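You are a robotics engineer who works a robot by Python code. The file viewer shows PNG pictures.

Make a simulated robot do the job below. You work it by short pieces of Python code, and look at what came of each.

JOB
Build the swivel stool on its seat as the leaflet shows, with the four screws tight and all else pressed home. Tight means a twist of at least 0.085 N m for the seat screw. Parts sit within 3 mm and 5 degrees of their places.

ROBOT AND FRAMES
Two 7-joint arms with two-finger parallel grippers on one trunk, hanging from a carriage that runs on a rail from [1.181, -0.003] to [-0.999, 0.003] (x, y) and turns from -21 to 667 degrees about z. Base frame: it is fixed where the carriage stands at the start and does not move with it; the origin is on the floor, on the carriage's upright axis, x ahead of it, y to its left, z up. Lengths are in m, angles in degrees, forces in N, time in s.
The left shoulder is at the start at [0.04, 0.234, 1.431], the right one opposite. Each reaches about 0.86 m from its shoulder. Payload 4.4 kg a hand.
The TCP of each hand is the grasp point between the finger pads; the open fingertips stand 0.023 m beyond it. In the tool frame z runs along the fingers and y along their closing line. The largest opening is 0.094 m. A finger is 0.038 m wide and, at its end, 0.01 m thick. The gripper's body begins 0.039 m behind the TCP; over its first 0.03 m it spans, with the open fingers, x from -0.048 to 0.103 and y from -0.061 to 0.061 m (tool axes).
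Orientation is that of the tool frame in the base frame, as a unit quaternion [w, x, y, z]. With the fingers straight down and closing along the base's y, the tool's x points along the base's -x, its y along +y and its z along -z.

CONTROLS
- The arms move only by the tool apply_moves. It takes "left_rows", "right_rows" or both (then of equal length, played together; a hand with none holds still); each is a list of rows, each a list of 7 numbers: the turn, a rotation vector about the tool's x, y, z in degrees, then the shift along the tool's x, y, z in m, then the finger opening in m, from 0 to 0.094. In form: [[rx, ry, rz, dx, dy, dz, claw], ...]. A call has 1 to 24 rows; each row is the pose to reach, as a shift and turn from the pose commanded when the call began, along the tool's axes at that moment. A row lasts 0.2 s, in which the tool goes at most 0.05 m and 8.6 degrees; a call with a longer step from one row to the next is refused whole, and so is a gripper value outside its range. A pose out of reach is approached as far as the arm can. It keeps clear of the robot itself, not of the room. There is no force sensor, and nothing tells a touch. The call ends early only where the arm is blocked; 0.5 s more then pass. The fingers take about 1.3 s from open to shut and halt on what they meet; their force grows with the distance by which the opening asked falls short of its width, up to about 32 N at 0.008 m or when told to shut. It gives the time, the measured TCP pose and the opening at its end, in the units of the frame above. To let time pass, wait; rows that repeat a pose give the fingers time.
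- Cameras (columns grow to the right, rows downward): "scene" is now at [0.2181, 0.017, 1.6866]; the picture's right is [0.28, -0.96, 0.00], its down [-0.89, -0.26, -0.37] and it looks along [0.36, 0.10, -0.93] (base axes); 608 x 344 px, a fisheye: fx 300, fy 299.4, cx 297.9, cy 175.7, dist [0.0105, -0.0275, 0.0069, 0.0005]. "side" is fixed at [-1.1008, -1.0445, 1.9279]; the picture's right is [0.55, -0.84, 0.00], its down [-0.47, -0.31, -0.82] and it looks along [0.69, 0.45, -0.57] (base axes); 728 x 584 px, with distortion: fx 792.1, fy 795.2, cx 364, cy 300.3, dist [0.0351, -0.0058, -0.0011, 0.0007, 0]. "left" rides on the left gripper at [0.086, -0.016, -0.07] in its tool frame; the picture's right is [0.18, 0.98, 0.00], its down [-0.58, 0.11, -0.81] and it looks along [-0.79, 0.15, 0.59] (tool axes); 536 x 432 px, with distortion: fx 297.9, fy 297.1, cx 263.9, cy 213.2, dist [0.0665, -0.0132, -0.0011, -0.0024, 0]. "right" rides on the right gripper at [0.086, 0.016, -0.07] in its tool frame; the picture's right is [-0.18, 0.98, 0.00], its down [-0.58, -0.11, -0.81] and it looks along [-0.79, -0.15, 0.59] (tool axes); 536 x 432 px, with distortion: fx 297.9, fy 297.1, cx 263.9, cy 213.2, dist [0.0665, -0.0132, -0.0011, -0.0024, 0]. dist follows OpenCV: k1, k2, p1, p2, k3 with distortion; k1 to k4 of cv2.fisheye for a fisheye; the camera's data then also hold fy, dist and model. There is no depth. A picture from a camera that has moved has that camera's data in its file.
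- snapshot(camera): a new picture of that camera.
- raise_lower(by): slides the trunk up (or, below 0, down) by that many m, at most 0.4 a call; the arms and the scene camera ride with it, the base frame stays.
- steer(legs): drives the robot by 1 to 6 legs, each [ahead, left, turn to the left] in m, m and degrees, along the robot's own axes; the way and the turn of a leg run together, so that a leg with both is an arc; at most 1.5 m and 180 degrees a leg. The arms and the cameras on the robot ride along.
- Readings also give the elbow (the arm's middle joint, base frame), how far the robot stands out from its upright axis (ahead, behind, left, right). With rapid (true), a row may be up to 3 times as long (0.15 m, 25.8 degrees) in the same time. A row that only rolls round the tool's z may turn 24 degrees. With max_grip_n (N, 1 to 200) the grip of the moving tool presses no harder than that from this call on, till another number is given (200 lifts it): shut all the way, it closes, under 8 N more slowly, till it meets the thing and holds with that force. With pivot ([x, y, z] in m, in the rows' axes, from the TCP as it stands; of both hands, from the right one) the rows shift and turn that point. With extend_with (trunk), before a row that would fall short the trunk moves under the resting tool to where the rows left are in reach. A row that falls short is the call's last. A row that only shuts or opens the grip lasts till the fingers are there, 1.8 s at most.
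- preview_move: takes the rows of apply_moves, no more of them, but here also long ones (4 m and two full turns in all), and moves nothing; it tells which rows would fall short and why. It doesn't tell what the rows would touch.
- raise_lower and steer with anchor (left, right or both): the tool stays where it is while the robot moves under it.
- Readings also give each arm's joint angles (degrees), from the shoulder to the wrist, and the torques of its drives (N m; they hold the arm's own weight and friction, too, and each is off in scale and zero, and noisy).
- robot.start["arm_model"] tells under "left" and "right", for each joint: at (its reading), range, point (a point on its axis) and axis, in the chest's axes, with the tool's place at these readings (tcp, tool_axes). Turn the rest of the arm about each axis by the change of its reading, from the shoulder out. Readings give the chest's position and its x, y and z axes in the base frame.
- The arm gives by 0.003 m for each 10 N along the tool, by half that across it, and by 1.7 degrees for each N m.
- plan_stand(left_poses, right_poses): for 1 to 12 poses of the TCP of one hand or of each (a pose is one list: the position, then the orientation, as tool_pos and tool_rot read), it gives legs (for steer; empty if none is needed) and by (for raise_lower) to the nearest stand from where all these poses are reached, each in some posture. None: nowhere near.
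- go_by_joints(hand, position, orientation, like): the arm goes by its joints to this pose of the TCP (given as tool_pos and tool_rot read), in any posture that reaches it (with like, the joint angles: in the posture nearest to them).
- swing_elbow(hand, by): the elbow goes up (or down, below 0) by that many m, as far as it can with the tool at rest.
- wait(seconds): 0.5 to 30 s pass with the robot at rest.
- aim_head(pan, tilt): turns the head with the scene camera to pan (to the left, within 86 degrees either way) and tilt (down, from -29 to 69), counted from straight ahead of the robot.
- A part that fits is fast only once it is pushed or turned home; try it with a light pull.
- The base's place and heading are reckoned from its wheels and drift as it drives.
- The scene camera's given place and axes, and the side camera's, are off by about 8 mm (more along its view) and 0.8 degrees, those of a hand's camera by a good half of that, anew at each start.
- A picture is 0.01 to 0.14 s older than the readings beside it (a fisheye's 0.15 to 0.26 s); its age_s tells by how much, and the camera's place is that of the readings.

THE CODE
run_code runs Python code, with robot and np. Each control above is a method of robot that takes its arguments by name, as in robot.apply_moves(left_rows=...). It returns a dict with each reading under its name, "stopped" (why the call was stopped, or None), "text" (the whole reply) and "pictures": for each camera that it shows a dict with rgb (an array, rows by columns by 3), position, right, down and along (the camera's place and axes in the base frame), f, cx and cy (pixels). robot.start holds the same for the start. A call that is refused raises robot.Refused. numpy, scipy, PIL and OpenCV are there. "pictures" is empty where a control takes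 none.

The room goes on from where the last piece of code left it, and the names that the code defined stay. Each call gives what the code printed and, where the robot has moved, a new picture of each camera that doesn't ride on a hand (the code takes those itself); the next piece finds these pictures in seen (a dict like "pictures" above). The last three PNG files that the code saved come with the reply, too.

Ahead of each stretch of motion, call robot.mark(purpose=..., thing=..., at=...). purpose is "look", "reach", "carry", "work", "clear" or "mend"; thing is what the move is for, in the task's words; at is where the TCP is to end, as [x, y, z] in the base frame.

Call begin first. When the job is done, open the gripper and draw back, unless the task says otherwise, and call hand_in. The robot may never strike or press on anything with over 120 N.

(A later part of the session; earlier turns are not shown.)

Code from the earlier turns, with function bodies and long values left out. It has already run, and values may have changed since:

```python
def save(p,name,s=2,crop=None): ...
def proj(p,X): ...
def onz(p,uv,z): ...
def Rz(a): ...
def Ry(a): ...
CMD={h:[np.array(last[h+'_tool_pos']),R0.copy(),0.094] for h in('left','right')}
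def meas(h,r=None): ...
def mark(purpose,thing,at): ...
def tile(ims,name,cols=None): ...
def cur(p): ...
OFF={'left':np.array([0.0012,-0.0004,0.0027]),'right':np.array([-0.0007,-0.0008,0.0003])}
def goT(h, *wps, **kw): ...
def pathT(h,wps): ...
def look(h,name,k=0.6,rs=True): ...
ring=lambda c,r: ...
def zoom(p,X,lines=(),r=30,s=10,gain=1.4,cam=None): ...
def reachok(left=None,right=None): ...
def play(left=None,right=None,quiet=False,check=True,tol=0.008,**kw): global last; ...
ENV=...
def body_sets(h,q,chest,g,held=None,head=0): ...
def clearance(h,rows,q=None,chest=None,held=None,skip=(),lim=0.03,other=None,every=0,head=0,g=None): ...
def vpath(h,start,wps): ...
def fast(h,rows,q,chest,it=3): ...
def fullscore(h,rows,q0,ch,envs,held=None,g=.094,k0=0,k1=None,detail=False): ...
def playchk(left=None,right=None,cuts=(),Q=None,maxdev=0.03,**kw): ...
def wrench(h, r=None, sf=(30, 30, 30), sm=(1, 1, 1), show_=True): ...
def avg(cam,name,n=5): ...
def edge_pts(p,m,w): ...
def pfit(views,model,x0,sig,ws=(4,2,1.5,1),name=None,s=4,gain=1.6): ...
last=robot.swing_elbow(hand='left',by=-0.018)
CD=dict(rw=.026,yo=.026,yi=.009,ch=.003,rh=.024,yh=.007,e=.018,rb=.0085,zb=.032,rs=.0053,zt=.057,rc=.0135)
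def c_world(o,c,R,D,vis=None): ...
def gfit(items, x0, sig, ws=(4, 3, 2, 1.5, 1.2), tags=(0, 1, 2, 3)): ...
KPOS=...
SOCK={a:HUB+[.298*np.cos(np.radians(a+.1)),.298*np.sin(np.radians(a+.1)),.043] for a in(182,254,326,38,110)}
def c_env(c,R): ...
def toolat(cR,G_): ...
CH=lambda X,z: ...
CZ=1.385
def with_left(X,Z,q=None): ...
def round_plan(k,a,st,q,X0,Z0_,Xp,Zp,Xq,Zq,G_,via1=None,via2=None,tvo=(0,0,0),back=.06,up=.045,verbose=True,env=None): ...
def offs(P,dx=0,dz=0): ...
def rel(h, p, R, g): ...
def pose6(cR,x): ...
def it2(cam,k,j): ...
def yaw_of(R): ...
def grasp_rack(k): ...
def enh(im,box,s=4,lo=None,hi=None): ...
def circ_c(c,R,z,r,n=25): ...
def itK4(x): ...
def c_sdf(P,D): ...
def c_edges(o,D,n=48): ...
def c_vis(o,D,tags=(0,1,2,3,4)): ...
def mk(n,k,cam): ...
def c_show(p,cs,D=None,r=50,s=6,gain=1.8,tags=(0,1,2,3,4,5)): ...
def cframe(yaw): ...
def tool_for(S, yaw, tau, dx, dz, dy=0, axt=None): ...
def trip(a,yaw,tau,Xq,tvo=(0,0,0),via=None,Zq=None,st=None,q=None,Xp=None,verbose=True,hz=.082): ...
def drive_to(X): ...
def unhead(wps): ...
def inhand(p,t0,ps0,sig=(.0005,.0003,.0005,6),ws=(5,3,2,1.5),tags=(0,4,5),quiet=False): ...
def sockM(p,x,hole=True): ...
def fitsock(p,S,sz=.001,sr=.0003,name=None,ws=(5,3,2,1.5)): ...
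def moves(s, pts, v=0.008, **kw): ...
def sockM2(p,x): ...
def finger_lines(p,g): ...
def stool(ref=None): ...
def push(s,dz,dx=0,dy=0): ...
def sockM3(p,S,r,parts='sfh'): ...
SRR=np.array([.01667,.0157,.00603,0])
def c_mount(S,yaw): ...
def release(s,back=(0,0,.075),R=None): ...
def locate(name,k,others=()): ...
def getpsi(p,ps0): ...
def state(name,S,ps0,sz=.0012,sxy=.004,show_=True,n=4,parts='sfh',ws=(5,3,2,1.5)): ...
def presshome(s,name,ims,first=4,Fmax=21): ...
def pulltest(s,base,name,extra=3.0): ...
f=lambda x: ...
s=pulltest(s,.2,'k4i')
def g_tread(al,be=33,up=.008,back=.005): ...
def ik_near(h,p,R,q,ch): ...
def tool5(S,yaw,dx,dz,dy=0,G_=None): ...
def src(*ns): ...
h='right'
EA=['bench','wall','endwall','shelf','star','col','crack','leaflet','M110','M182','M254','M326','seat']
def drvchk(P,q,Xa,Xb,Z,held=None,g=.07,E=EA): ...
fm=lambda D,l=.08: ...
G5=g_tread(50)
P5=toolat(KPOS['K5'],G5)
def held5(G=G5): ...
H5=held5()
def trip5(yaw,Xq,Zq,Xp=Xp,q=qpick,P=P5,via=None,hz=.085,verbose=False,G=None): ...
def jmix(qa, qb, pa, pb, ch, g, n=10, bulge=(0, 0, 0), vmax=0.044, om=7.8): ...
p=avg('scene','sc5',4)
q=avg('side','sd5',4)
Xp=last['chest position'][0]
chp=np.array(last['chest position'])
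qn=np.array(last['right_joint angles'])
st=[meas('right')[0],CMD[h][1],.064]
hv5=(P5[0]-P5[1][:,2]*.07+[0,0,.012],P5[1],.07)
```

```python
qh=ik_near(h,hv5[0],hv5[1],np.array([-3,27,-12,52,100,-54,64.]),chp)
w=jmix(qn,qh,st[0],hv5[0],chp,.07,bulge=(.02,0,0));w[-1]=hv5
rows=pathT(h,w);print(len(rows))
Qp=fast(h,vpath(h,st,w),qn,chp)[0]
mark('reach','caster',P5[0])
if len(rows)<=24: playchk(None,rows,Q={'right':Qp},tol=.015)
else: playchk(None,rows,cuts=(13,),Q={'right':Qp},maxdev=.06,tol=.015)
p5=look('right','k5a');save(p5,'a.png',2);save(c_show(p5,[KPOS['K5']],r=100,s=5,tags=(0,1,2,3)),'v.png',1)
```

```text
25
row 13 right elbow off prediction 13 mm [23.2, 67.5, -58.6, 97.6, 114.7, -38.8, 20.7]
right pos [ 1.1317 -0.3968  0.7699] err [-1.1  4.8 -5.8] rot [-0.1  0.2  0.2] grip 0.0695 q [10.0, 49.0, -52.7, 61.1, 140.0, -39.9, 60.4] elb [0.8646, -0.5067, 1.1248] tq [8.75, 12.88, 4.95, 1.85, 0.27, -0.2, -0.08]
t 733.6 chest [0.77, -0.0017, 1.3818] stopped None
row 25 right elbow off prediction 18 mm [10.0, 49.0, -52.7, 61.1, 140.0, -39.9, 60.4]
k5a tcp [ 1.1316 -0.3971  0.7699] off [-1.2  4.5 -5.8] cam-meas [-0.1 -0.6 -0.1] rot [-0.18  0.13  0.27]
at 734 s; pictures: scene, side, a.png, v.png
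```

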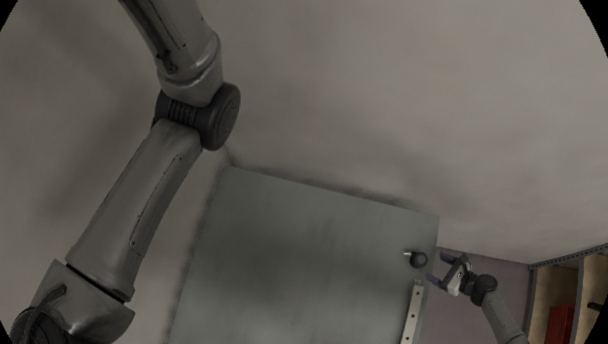

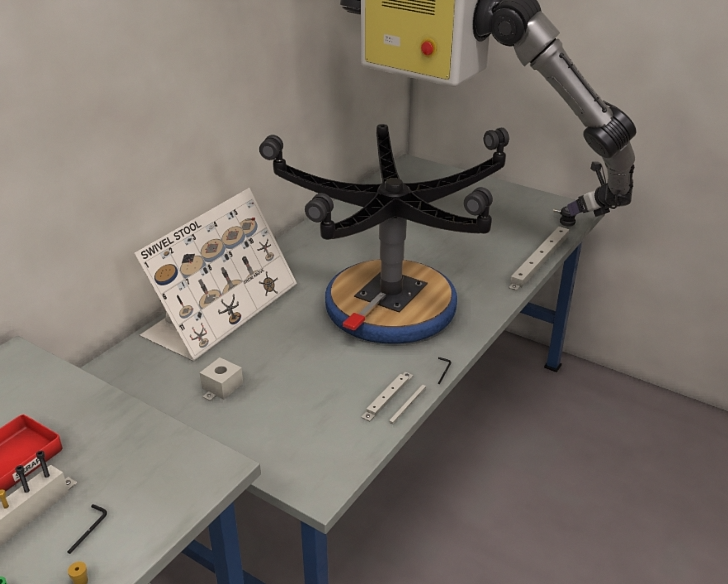

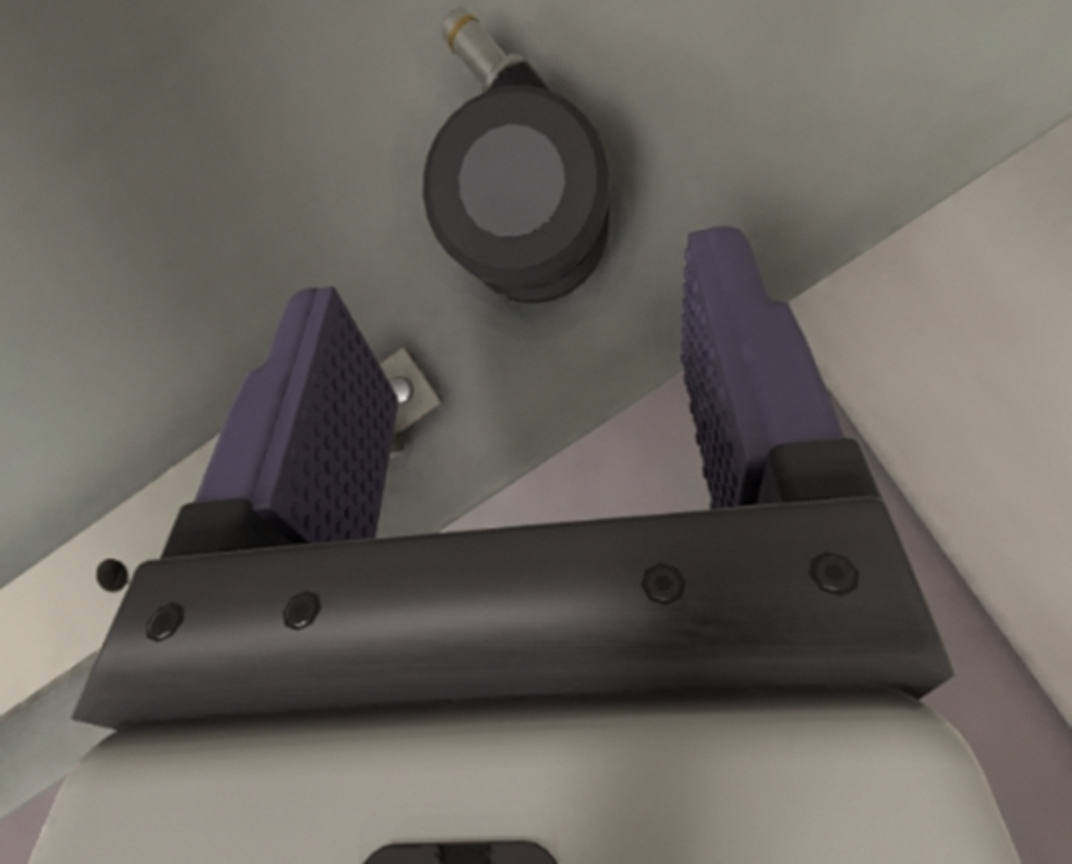

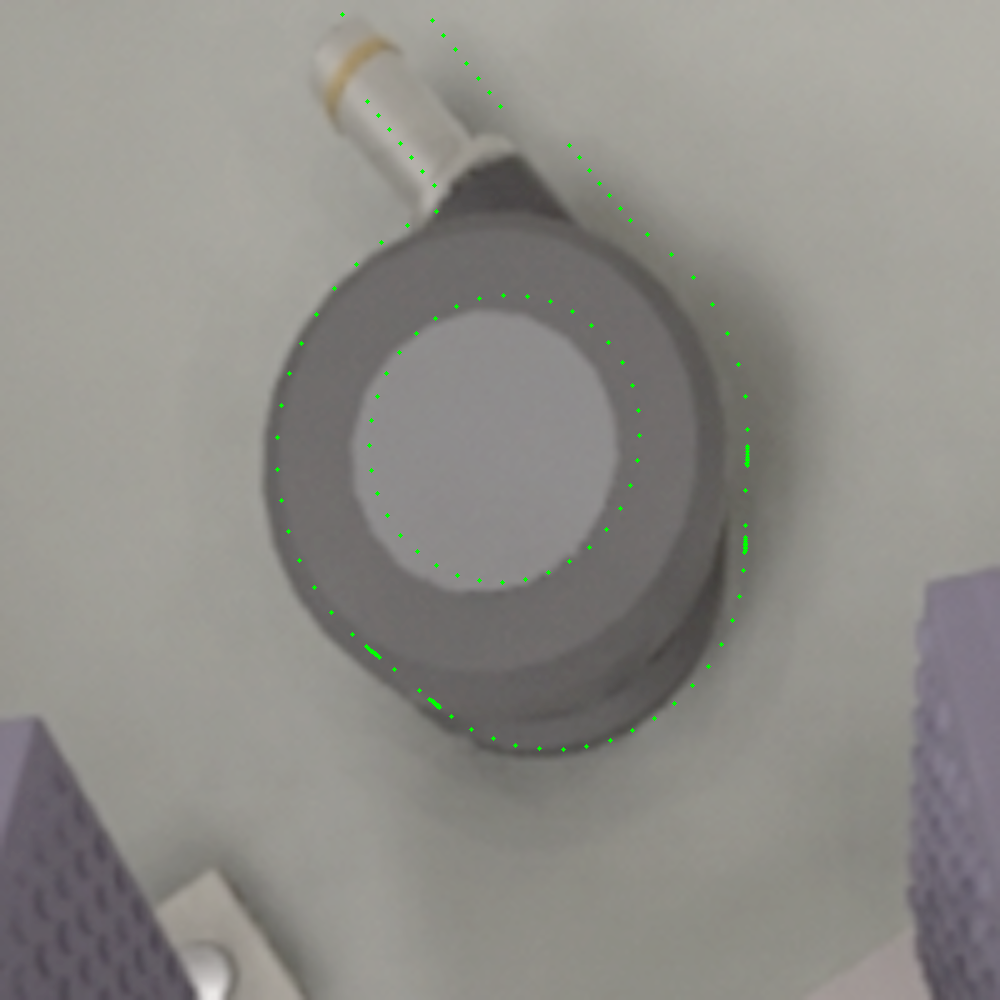

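```python
p5=avg('right','k5a',4)
f=lambda x:pose6(KPOS['K5'],np.r_[x[:3],0,0,x[3]])+(CD,)
x,sd,qq=gfit([(cur(p5),f)],[-.002,0,0,3],[.004,.004,.002,5],ws=(10,7,5,3,2,1.5),tags=(0,1,2));print(x,sd,qq)
x,sd,qq=gfit([(cur(p5),f)],x,[.004,.004,.002,5],ws=(3,2,1.5),tags=(0,1,2,4,5));print(x,sd,qq)
K5n=f(x)[:2];print(K5n)
save(c_show(p5,[K5n],r=100,s=5,tags=(0,1,2,3,4,5)),'v.png',1)
for nm,uv,z in(('tab c1',(403,349),.683),('tab c2',(441,402),.683),('bolt',(400,390),.686),('hole',(111,575),.706),('edge',(680,378),.68),('edge2',(900,240),.68)):
    print(nm,np.round(onz(cur(p5),np.array(uv)/2,z),4))
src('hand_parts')
```

```text
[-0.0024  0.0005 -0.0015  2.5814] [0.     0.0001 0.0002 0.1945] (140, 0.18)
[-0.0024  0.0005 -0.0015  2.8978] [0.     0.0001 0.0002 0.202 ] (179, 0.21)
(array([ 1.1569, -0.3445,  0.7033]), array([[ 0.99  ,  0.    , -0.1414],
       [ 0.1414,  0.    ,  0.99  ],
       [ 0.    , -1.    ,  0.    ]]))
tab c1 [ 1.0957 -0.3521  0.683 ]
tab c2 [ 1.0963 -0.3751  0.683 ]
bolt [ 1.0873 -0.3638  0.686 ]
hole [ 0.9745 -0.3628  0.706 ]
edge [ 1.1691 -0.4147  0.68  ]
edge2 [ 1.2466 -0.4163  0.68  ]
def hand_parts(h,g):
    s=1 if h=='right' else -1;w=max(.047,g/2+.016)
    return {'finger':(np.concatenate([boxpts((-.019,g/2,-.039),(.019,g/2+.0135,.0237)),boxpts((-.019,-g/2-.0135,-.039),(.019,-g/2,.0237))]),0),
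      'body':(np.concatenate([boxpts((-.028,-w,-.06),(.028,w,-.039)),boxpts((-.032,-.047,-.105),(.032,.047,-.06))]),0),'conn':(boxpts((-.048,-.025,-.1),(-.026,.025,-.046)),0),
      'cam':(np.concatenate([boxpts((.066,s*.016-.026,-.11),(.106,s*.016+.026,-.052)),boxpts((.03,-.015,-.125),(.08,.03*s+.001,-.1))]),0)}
at 734 s; pictures: v.png
```

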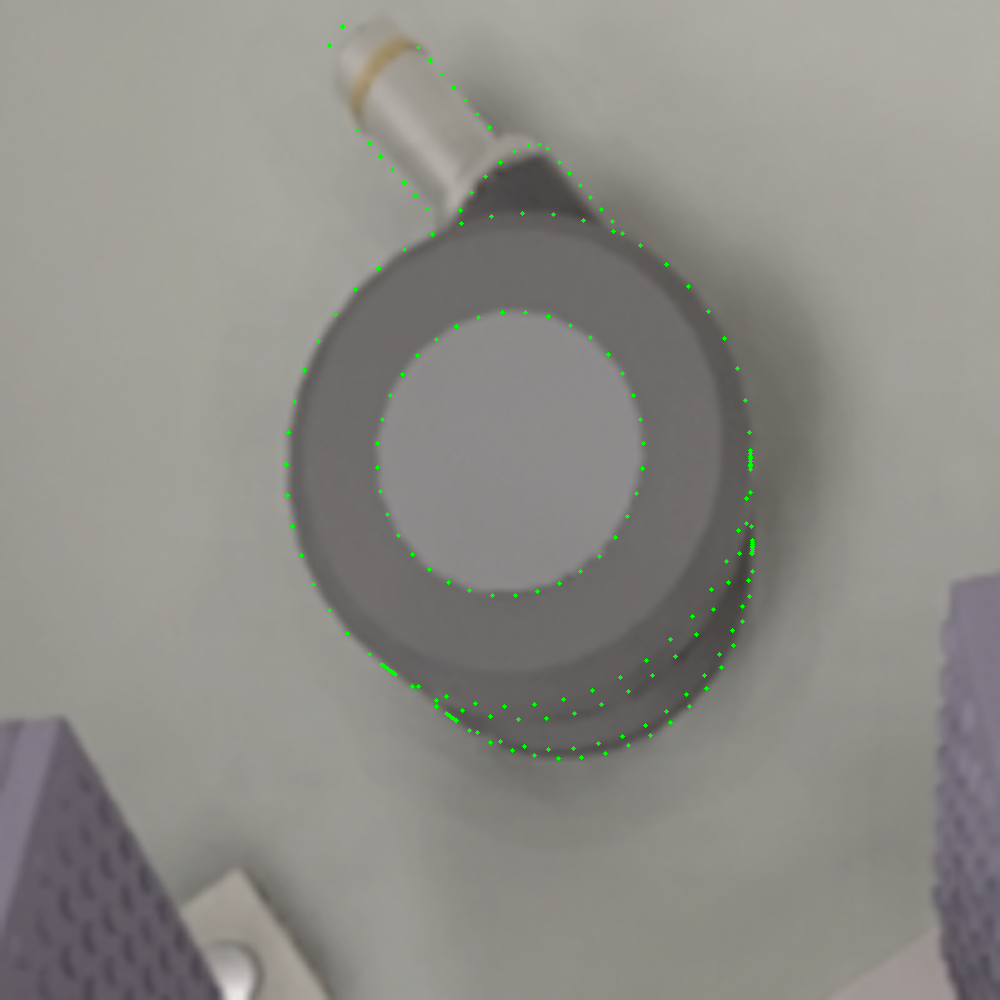

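```python
KPOS['K5']=K5n;ENV['K5']=c_env(*K5n);P5=toolat(K5n,G5)
OFF['right']=p5['tcp']-CMD['right'][0]
w=[(P5[0]-P5[1][:,2]*.03+[0,0,.003],P5[1],.07,.025),(P5[0]+[0,0,.0003],P5[1],.07,.014)]
_=clearance(h,vpath(h,[p5['tcp'],p5['Rt'],.07],w),lim=.03)
goT('right',*w)
p=look('right','k5b');p=avg('right','k5b',4)
f=lambda x:pose6(K5n,np.r_[x[:3],0,0,x[3]])+(CD,)
x,sd,qq=gfit([(cur(p),f)],np.zeros(4),[.002,.002,.002,3],ws=(6,4,2,1.5),tags=(0,1,2));print(np.round(x*[1e3,1e3,1e3,1],2),qq)
c,R=f(x)[:2];print('axle in tool',np.round(p['Rt'].T@(c-p['tcp'])*1e3,1),'want',np.round(-G5[1].T@G5[0]*1e3,1))
save(p,'a.png',2);save(c_show(p,[(c,R)],r=130,s=4,tags=(0,1,2,3,4)),'v.png',1);_=wrench('right')
```

```text
right 6 rows; end q [ 15.  36. -53.  42. 139. -45.  53.] elb [ 0.91 -0.43  1.08] short 0.000 margin [ 75.  59.  94.  40.  23.  70. 113.] max step 5.0
   close: [('finger', 'bench', 2, 5), ('body', 'crack', 8, 5), ('finger', 'crack', 10, 4), ('finger', 'K5', 10, 4), ('body', 'K5', 15, 5), ('conn', 'crack', 20, 5), ('conn', 'bench', 24, 5)]
right pos [ 1.1539 -0.3487  0.71  ] err [-2.   4.9 -7.4] rot [ 0.  -0.1 -0.1] grip 0.0695 q [15.9, 34.6, -52.8, 41.1, 136.8, -46.0, 53.5] elb [0.9074, -0.4309, 1.0778] tq [10.34, 10.33, 3.88, 2.03, 0.32, -0.27, 0.0]
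t 735.0 chest [0.7702, -0.0017, 1.3818] stopped None
k5b tcp [ 1.1539 -0.349   0.7108] off [-2.   4.5 -6.6] cam-meas [ 0.  -0.7  1.6] rot [ 0.11 -0.01  0.03]
[ 0.77 -0.27 -0.32  0.09] (87, 0.41)
axle in tool [-2.5  1.6  9.2] want [-2.9  0.   9. ]
right F [ 1.  -1.1 -4.1] M [ 0.81 -0.25  0.23] sd [1.96 1.02 3.02 0.45 0.15 0.28]
at 735 s; pictures: scene, side, a.png, v.png
```

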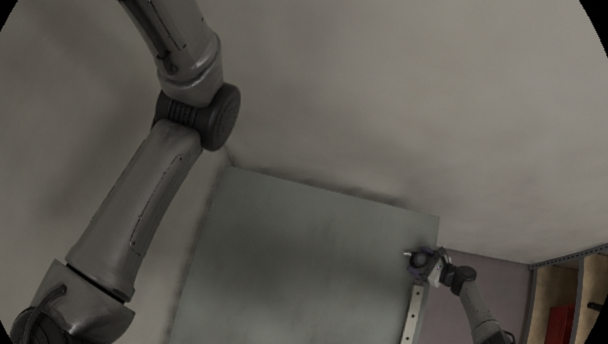

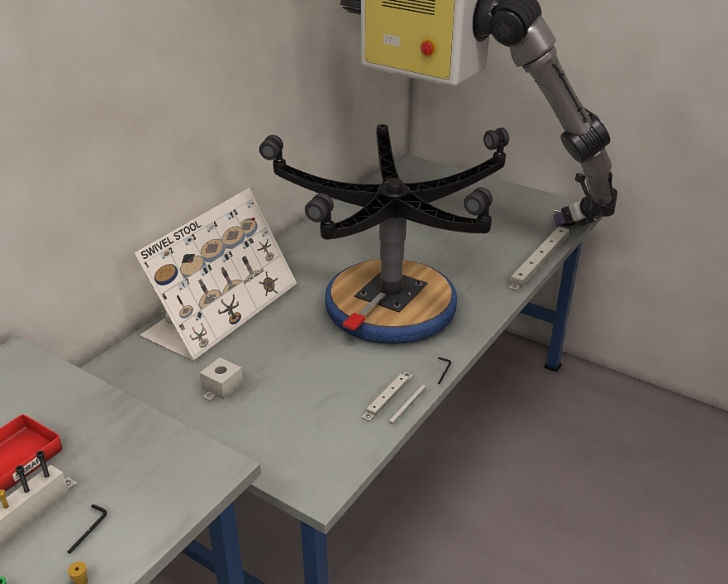

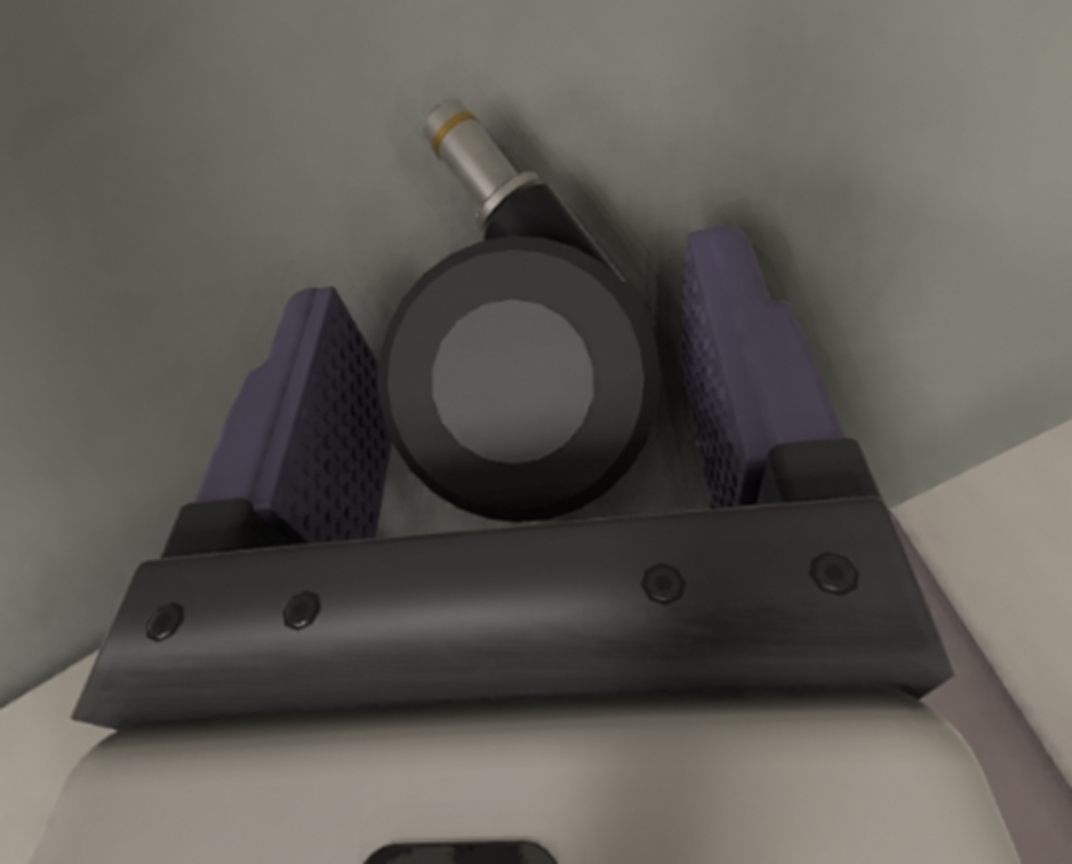

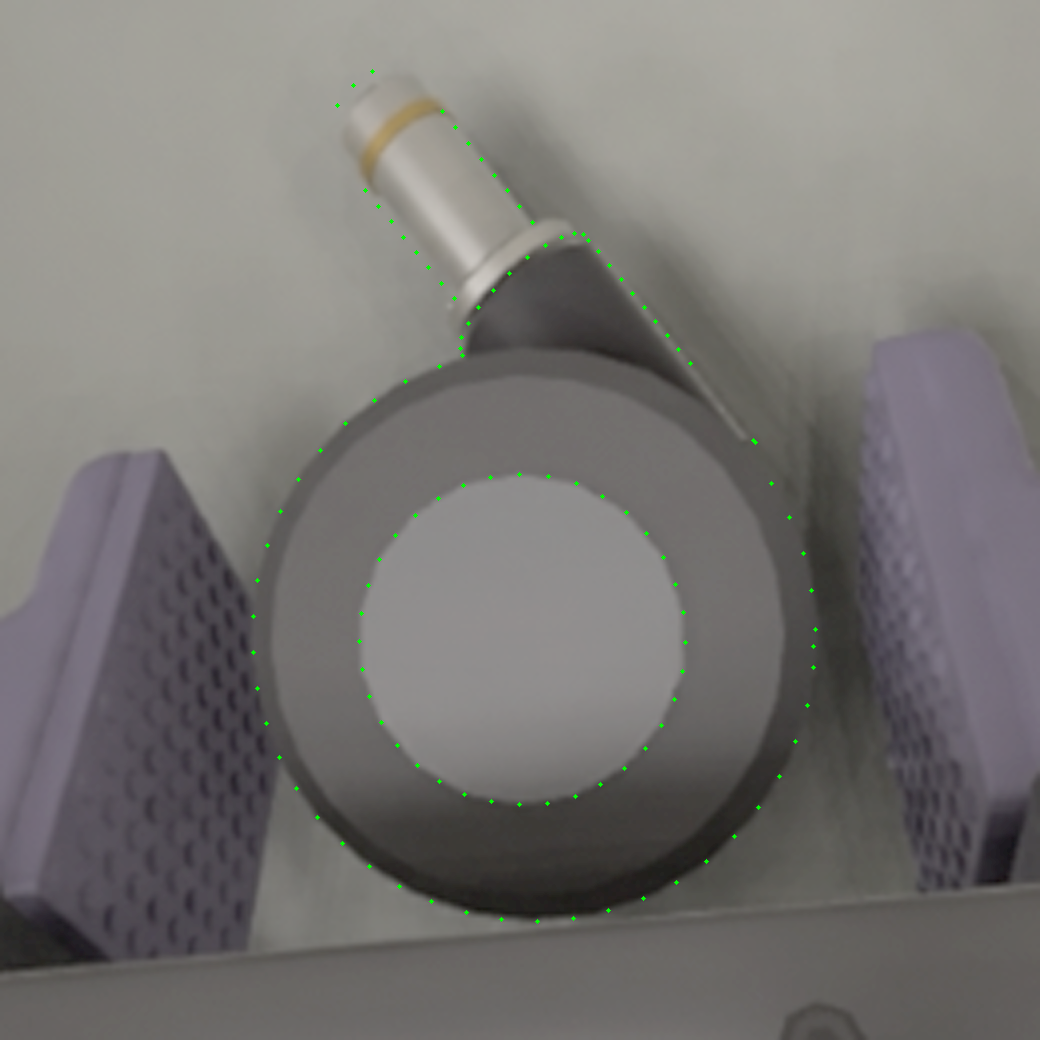

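```python
Rt=CMD['right'][1]
play(None,[(CMD['right'][0]+Rt[:,1]*.0015,Rt,.058),(CMD['right'][0]+Rt[:,1]*.0015,Rt,0.)],max_grip_n=200)
print(last['right_gripper_width'])
p=avg('right','k5c',4)
f=lambda x:pose6(K5n,x)+(CD,)
x,sd,qq=gfit([(cur(p),f)],np.zeros(6),[.002,.002,.002,2,2,3],ws=(6,4,2,1.5),tags=(0,1,2));print(np.round(x*[1e3,1e3,1e3,1,1,1],2),qq)
c,R=f(x)[:2];print('axle in tool',np.round(p['Rt'].T@(c-p['tcp'])*1e3,1))
save(p,'a.png',2);_=wrench('right')
```

```text
right pos [ 1.1555 -0.3506  0.7111] err [-1.8  3.6 -6.3] rot [ 0.  -0.1 -0.1] grip 0.0485 q [16.2, 34.4, -52.7, 40.3, 136.7, -46.5, 53.3] elb [0.9107, -0.428, 1.0791] tq [10.6, 10.0, 3.7, 2.03, 0.34, -0.26, -0.02]
t 736.4 chest [0.77, -0.0018, 1.3818] stopped None
0.0485
[ 0.32 -0.89 -1.07 -2.12  1.46 -1.17] (70, 0.18)
axle in tool [-3.3 -0.7 10. ]
right F [ 0.3 -1.2 -3. ] M [ 0.7  -0.23  0.16] sd [1.99 1.05 3.07 0.46 0.15 0.29]
at 736 s; pictures: scene, side, a.png
```

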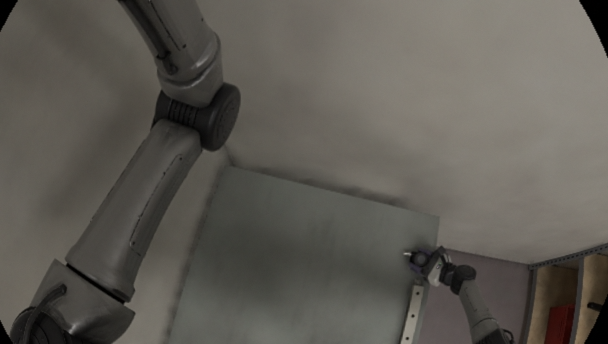

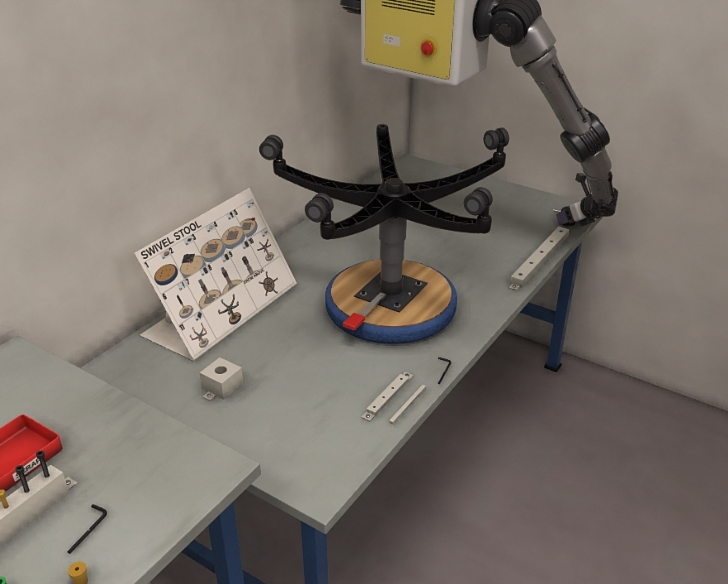

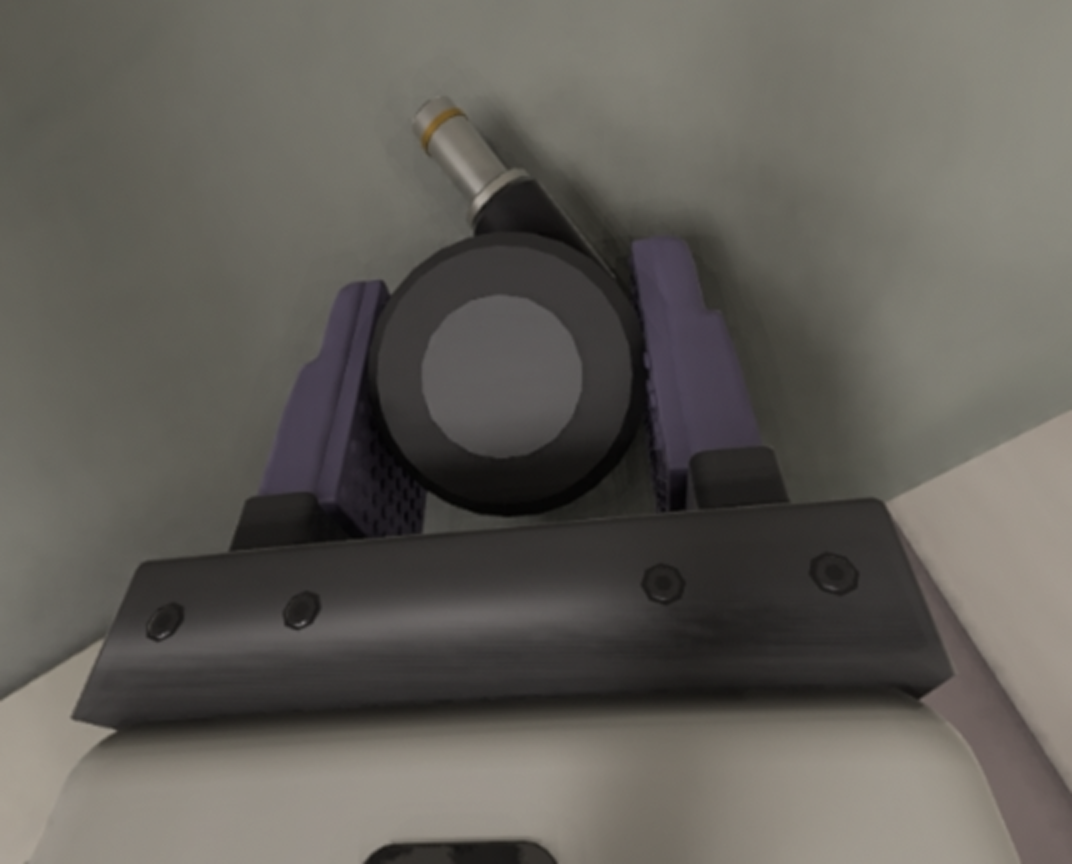

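```python
p5c=p;OFF['right']=p['tcp']-CMD['right'][0]
Xp=last['chest position'][0];qn=np.array(last['right_joint angles']);yaw5=-26;Xq5=.23
r=trip5(yaw5,Xq5,CZ,Xp=Xp,q=qn,P=(p['tcp'],CMD['right'][1]),verbose=True,hz=.10);print('max q6',r[4][:,5].max())
wps=r[3];wps[0]=wps[0]+(.025,)
rows=pathT('right',unhead(wps));print(len(rows))
Qp=fast(h,vpath(h,[p['tcp'],CMD[h][1],0],wps),qn,CH(Xp,CZ))[0]
mark('carry','caster',tool5(SOCK[38],yaw5,-.02,.034)[0])
del ENV['K5']
playchk(None,rows,cuts=(13,) if len(rows)>24 else (),Q={'right':Qp},maxdev=.07,tol=.015)
p=avg('right','k5d',4);save(p,'a.png',2)
```

```text
-26 0.23 1.385 n 23 c 30 mar 27/33 step 14 [ 55.  26. -72. 102.  86. -54.  10.] elb [ 0.56 -0.37  1.19] lift {} drv {'star': 30, 'M326': 42} pl {'M326': 42} star 74
max q6 -30.105207275574585
24
right pos [1.202  0.0532 1.1833] err [ 0.5  3.2 -6.6] rot [ 0.   0.1 -0.2] grip 0.0485 q [61.9, 25.3, -71.9, 110.9, 84.3, -55.5, 24.2] elb [1.1182, -0.3772, 1.2263] tq [18.33, -0.71, 8.71, 2.64, 0.09, 0.88, -0.04]
t 741.8 chest [0.7701, -0.0018, 1.3817] stopped None
row 24 right elbow off prediction 9 mm [61.9, 25.3, -71.9, 110.9, 84.3, -55.5, 24.2]
at 742 s; pictures: scene, side, a.png
```

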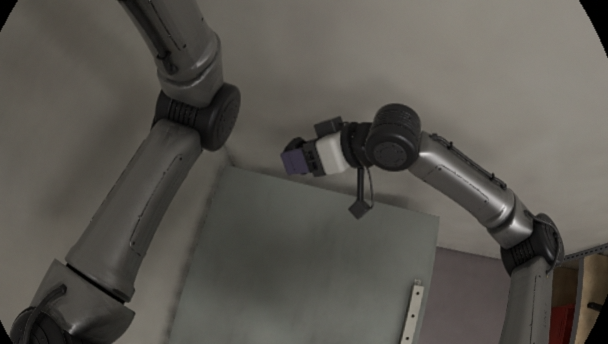

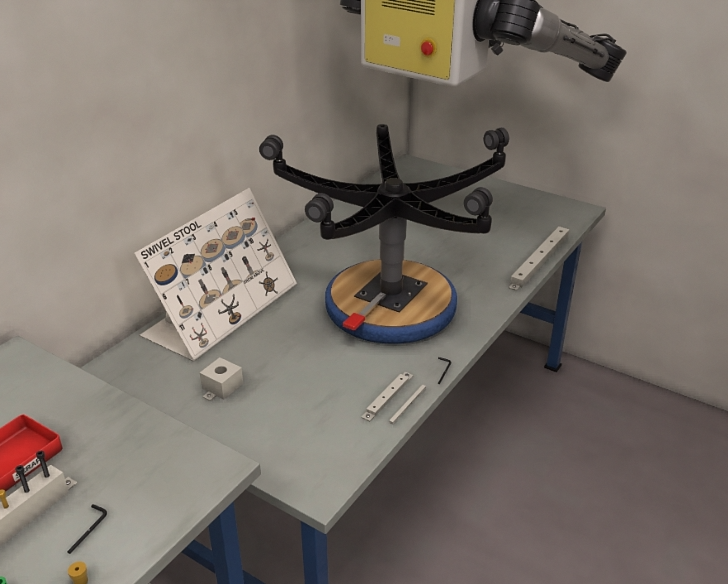

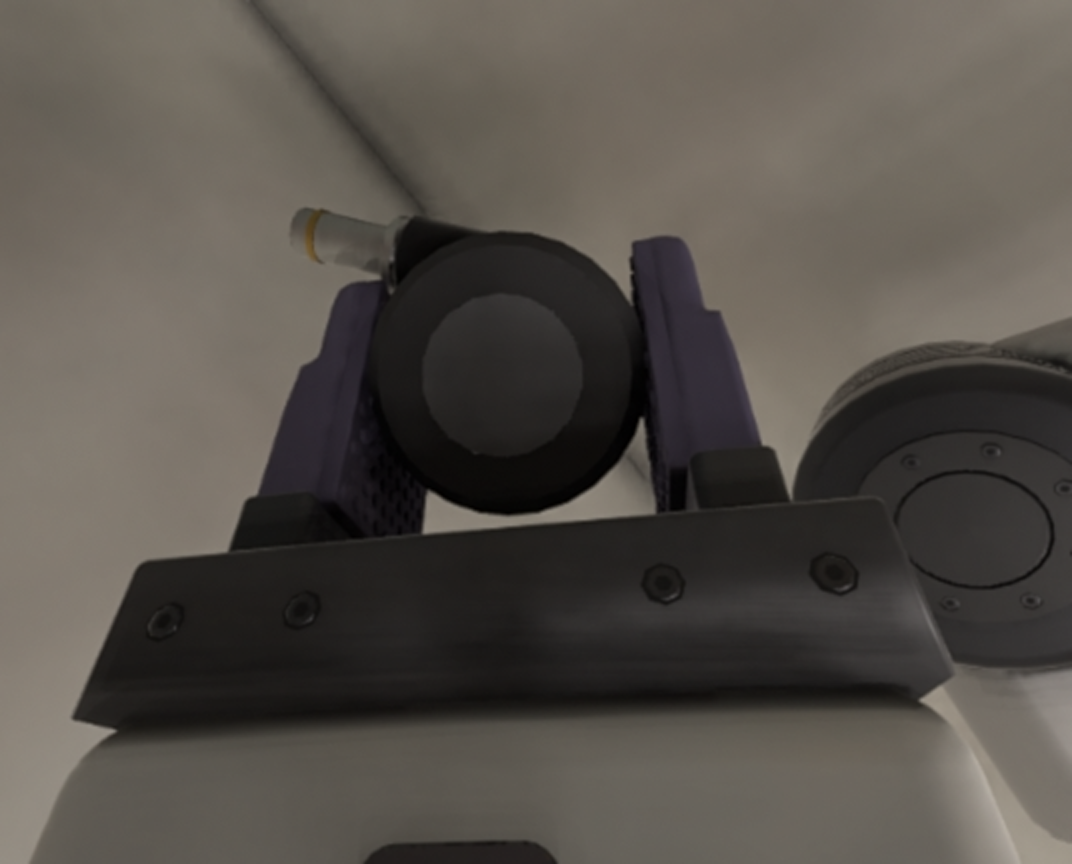

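```python
RC5=G5[1].T  # erect caster axes in tool axes
def f5(p,x): return (p['tcp']+p['Rt']@x[:3],p['Rt']@Ry(x[3])@RC5@Ry(-x[4]),CD)
x=np.array([-.0033,-.0003,.010,0,43.])
for pp,ps in((p5c,0),(p,43)):
    x[4]=ps
    y,sd,qq=gfit([(cur(pp),lambda x:f5(pp,x))],x,[.002,.001,.002,2,8],ws=(8,5,3,2,1.5),tags=(0,1,2,4));print(np.round(y*[1e3,1e3,1e3,1,1],2),np.round(sd*[1e3,1e3,1e3,1,1],2),qq)
X5=y;save(c_show(p,[f5(p,y)[:2]],r=130,s=4,gain=2.5,tags=(0,1,2,3,4)),'v.png',1)
print(np.round(f5(p,y)[1],3))
qn=np.array(last['right_joint angles']);hd=last['robot x, y, heading'][2]
Z=Rz(-hd);o=np.array([*last['robot x, y, heading'][:2],0])
print(fm(drvchk([Z@(meas('right')[0]-o)+o,Z@CMD['right'][1]],qn,Xp,.21,last['chest position'][2],H5,.05)))
rows=[(Z@(meas('right')[0]-o)+o+[x_-Xp,0,0],Z@CMD['right'][1],.05) for x_ in np.linspace(Xp,.21,30)]
best={}
for x_,r_ in zip(np.linspace(Xp,.21,30),rows):
    S_,_=body_sets('right',qn,CH(x_,1.381),.05)
    for k,(P_,rr) in S_.items():
        for e in('star','M326','M254'):
            best[k,e]=min(best.get((k,e),9),float((ENV[e](P_)-rr).min()))
print({k:round(v*1e3) for k,v in best.items() if v<.08})
```

```text
[-1.88 -0.38 10.23  0.49  0.42] [0.12 0.07 0.14 0.27 0.16] (79, 0.44)
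[-3.28 -0.34 10.04 -3.14 43.92] [0.17 0.08 0.18 0.33 0.28] (64, 0.32)
[[-0.613  0.487  0.622]
 [ 0.382  0.872 -0.306]
 [-0.691  0.05  -0.721]]
{'star': 30, 'M326': 47}
{('finger', 'star'): 54, ('fore', 'M326'): 43, ('elbow', 'M326'): 45, ('upper', 'M326'): 60}
at 742 s; pictures: v.png
```

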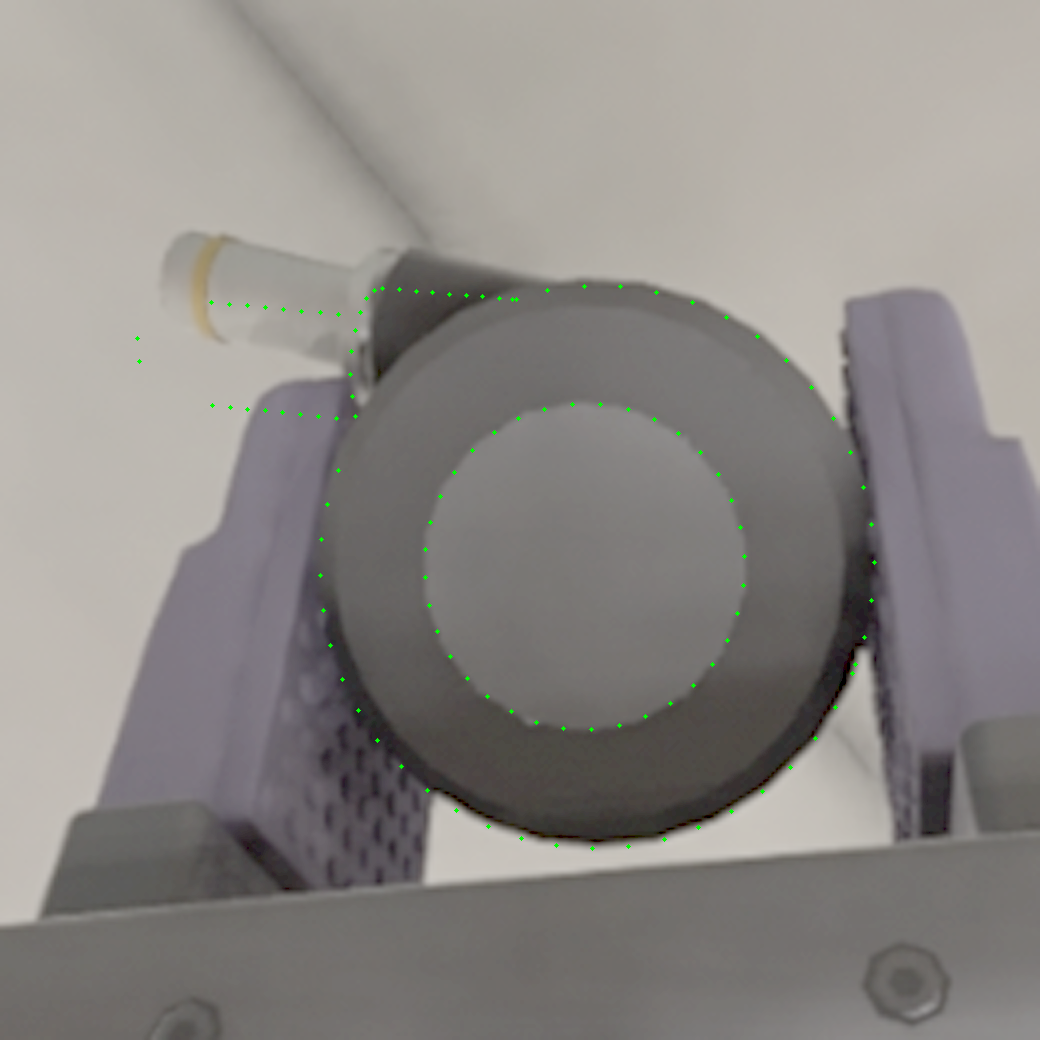

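```python
y,sd,qq=gfit([(cur(p),lambda x:f5(p,x))],[-.0028,-.0004,.010,0,36.],[.001,.001,.001,.3,4],ws=(5,3,2,1.5),tags=(0,1,2,4));print(np.round(y*[1e3,1e3,1e3,1,1],2),qq);X5=y
save(c_show(p,[f5(p,y)[:2]],r=130,s=4,gain=2.5,tags=(0,1,2,3,4)),'v.png',1)
drive_to(Xq5)
p=look('right','k5e');p=avg('right','k5e',4);save(p,'a.png',2);print(stool())
```

```text
[-2.53 -0.27 10.3  -1.27 37.01] (75, 0.24)
left pos [0.6135 0.1578 1.786 ] err [ -6.2 -15.    6.8] rot [0.2 0.5 0.2] grip 0.0656 q [72.9, -2.0, -8.1, 118.0, 1.5, -11.6, -27.7] elb [0.6469, 0.2157, 1.3005] tq [18.38, -1.03, 2.33, 0.53, -0.05, -0.18, 0.2]
right pos [0.6695 0.0647 1.1842] err [-6.  -2.2 -5.7] rot [ 0.2  0.1 -0.4] grip 0.0485 q [61.9, 25.3, -71.9, 110.8, 84.3, -55.6, 24.3] elb [0.5941, -0.3668, 1.2222] tq [18.62, -0.37, 8.86, 3.06, 0.07, 0.94, 0.04]
t 745.1 chest [0.2398, -0.0016, 1.3812] stopped None
robot [0.2439 0.0012 0.    ] None
k5e tcp [0.6697 0.0635 1.1849] off [-5.7 -3.3 -5. ] cam-meas [ 0.5 -2.3  1.5] rot [ 0.26  0.04 -0.38]
{'seat': [0.01, 0.06], 'tip326': [-0.48, 0.52], 'tip254': [-0.14, -0.23]}
at 745 s; pictures: scene, side, v.png, a.png
```

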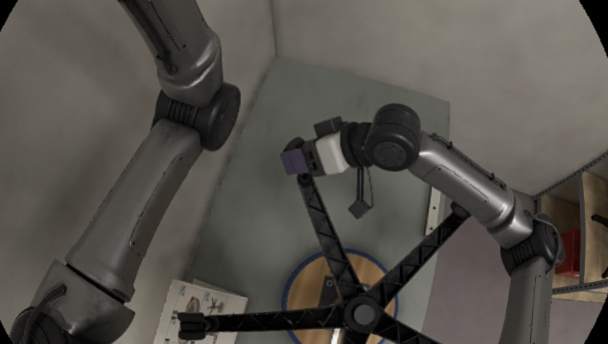

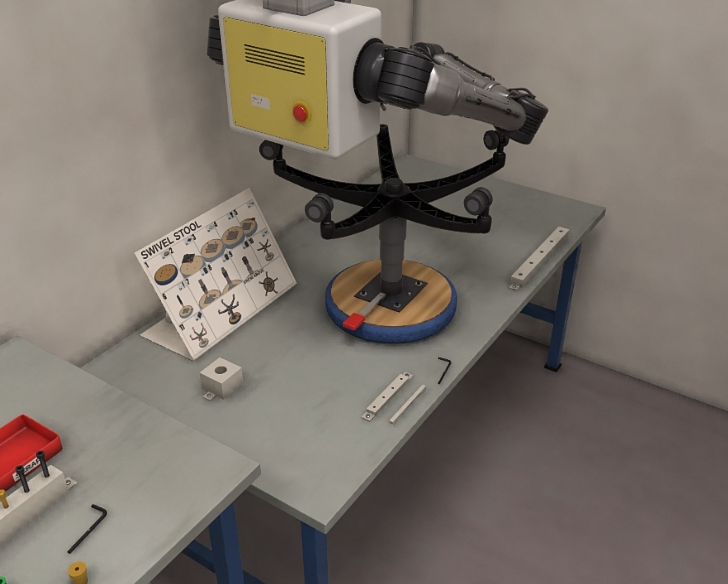

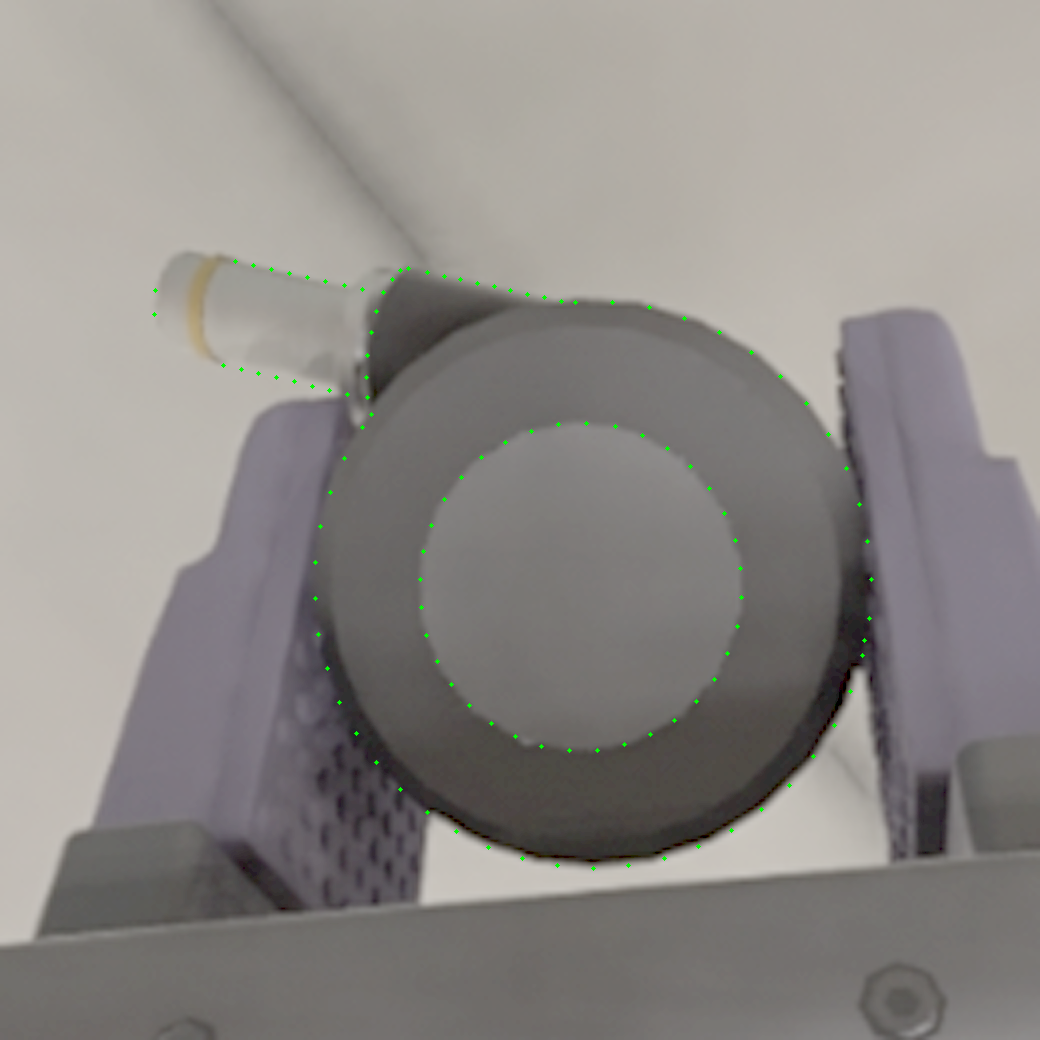

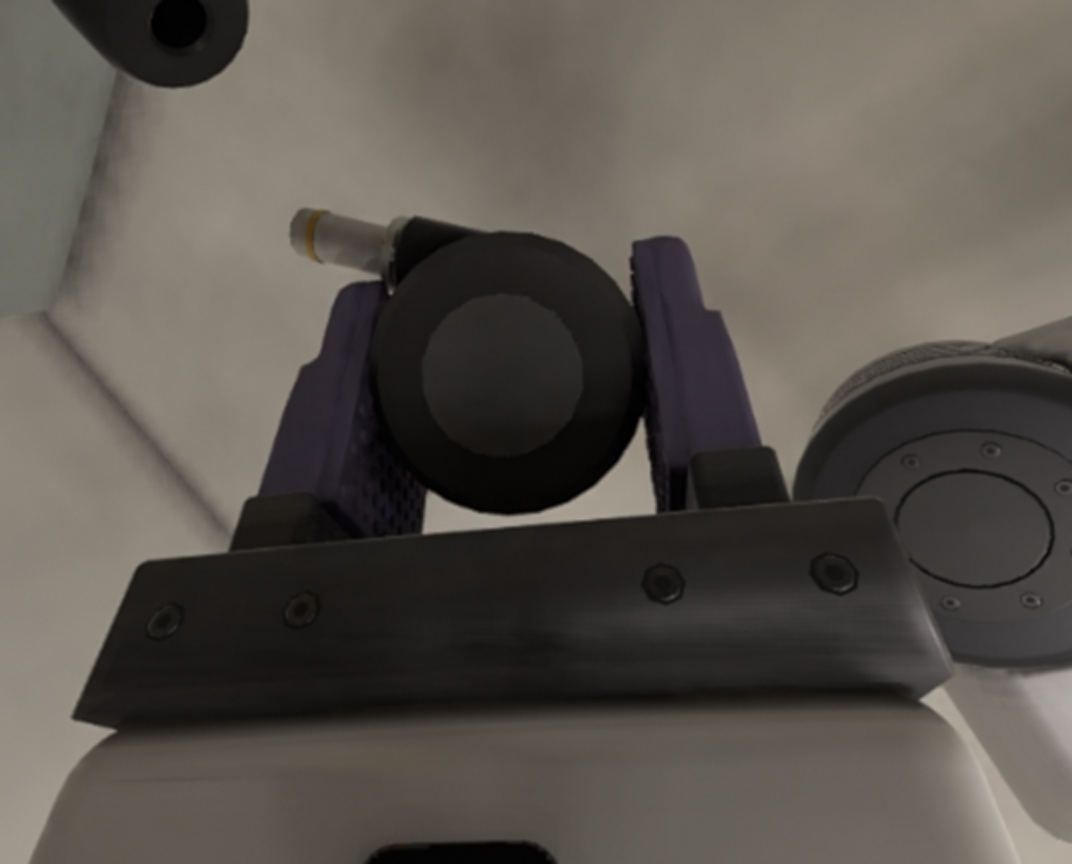

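```python
def psi5(p,ps0,free=False):
    best=None;oo=np.array(p['position'])
    for g0 in sorted({round(ps0),37,28,19,10,0}):
        f=(lambda y:f5(p,np.r_[y[1:4],X5[3],y[0]]))
        y,sd,q2=gfit([(cur(p),f)],np.r_[g0,X5[:3]],[8]+[.0003 if free else 2e-5]*3,(6,4,2,1.5),(0,1,2,4));c,R,_=f(y)
        m=c_world(oo,c,R,CD,c_vis(R.T@(oo-c),CD,(0,2,4)));lm=(m[:,:3]-c)@R;m=m[(np.abs(lm[:,1])<.009)]
        ok,e,nn=edge_pts(cur(p),m,2);sc=(ok&(np.abs(((proj(cur(p),m[:,:3])-e)*nn).sum(1))<1.)).sum()/max(len(m),1)
        if best is None or sc>best[0]+.02: best=(sc,(c,R),y)
    return best[1],np.degrees(np.arcsin(-best[1][1][2,0])),best[0],best[2]
def state5(name,S,ps0,sz=.0012,sxy=.004,show_=True,n=4,parts='sfh',ws=(5,3,2,1.5),free=False):
    p=avg('right',name,n);o=p['tcp']-CMD['right'][0]
    x,qq=pfit([cur(p)],lambda q,y:sockM3(q,y,SRR,parts),S,[sxy,sxy,sz],ws=ws) if parts else (np.array(S),None)
    cR,psi,sc,y=psi5(p,ps0,free);a=cR[1][:,1];F=cframe(np.degrees(np.arctan2(-a[0],a[1])));d=F.T@(cR[0]-x);C1=F.T@(cR[0]+cR[1]@[.0249,0,.0543]-x);w=wrench('right',show_=False)
    print(name,'S',np.round(x*1e3,1),qq,'axle(x,y,up)',np.round(d*[1e3,1e3,-1e3],1),'psi %.1f (%.2f)'%(psi,sc),'corner',np.round(C1*[1e3,1e3,-1e3],1),'F(x,y,up)',np.round(F.T@w[:3]*[1,1,-1],1),'off',np.round((o-OFF['right'])*1e3,1),'axle tilt %.1f'%np.degrees(a[2]),np.round((y[1:]-X5[:3])*1e3,1) if free else '')
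    if show_:
        X=x+[0,0,.012];tile([zoom(p,X,[],65,6,2.4),zoom(p,X,[ring(x,.006),ring(x,SRR[1]),ring(x-[0,0,.004],SRR[0])]+[circ_c(*cR,z,r) for z,r in((.0295,.0086),(.050,.0058),(.055,.0048))],65,6,2.4)],'v.png')
    return dict(p=p,S=x,d=d*[1,1,-1],psi=psi,F=F,cR=cR)
OFF['right']=p['tcp']-CMD['right'][0]
s=state5('k5f',SOCK[38],37,ws=(10,7,5,3,2,1.5));sA=s
with_left(last['chest position'][0],CZ)
P0=s['p']['tcp'];Rr=CMD['right'][1]
r4=vpath(h,[P0,Rr,.05],[(P0+s['F']@((np.array(q)*1e-3-s['d'])*[1,1,-1]),Rr,.05,.008) for q in((13,0,64),(12.3,0,54),(-4,0,53.8),(-16,0,47),(-19,0,32))])
_=clearance(h,r4,lim=.06)
```

```text
k5f S [ 675.4   66.4 1078.6] (45, 0.11) axle(x,y,up) [  7.1   3.4 101. ] psi 36.8 (0.63) corner [-5.6  4.7 42.6] F(x,y,up) [-1.   0.6 -0.5] off [0. 0. 0.] axle tilt 1.3 
right 14 rows; end q [ 57.  26. -74. 104.  86. -52.  13.] elb [ 0.58 -0.37  1.2 ] short 0.000 margin [108.  48.  73.  33.  78.  60. 148.] max step 2.0
   close: [('finger', 'star', 8, 7), ('fore', 'M326', 18, 13)]
at 745 s; pictures: v.png
```

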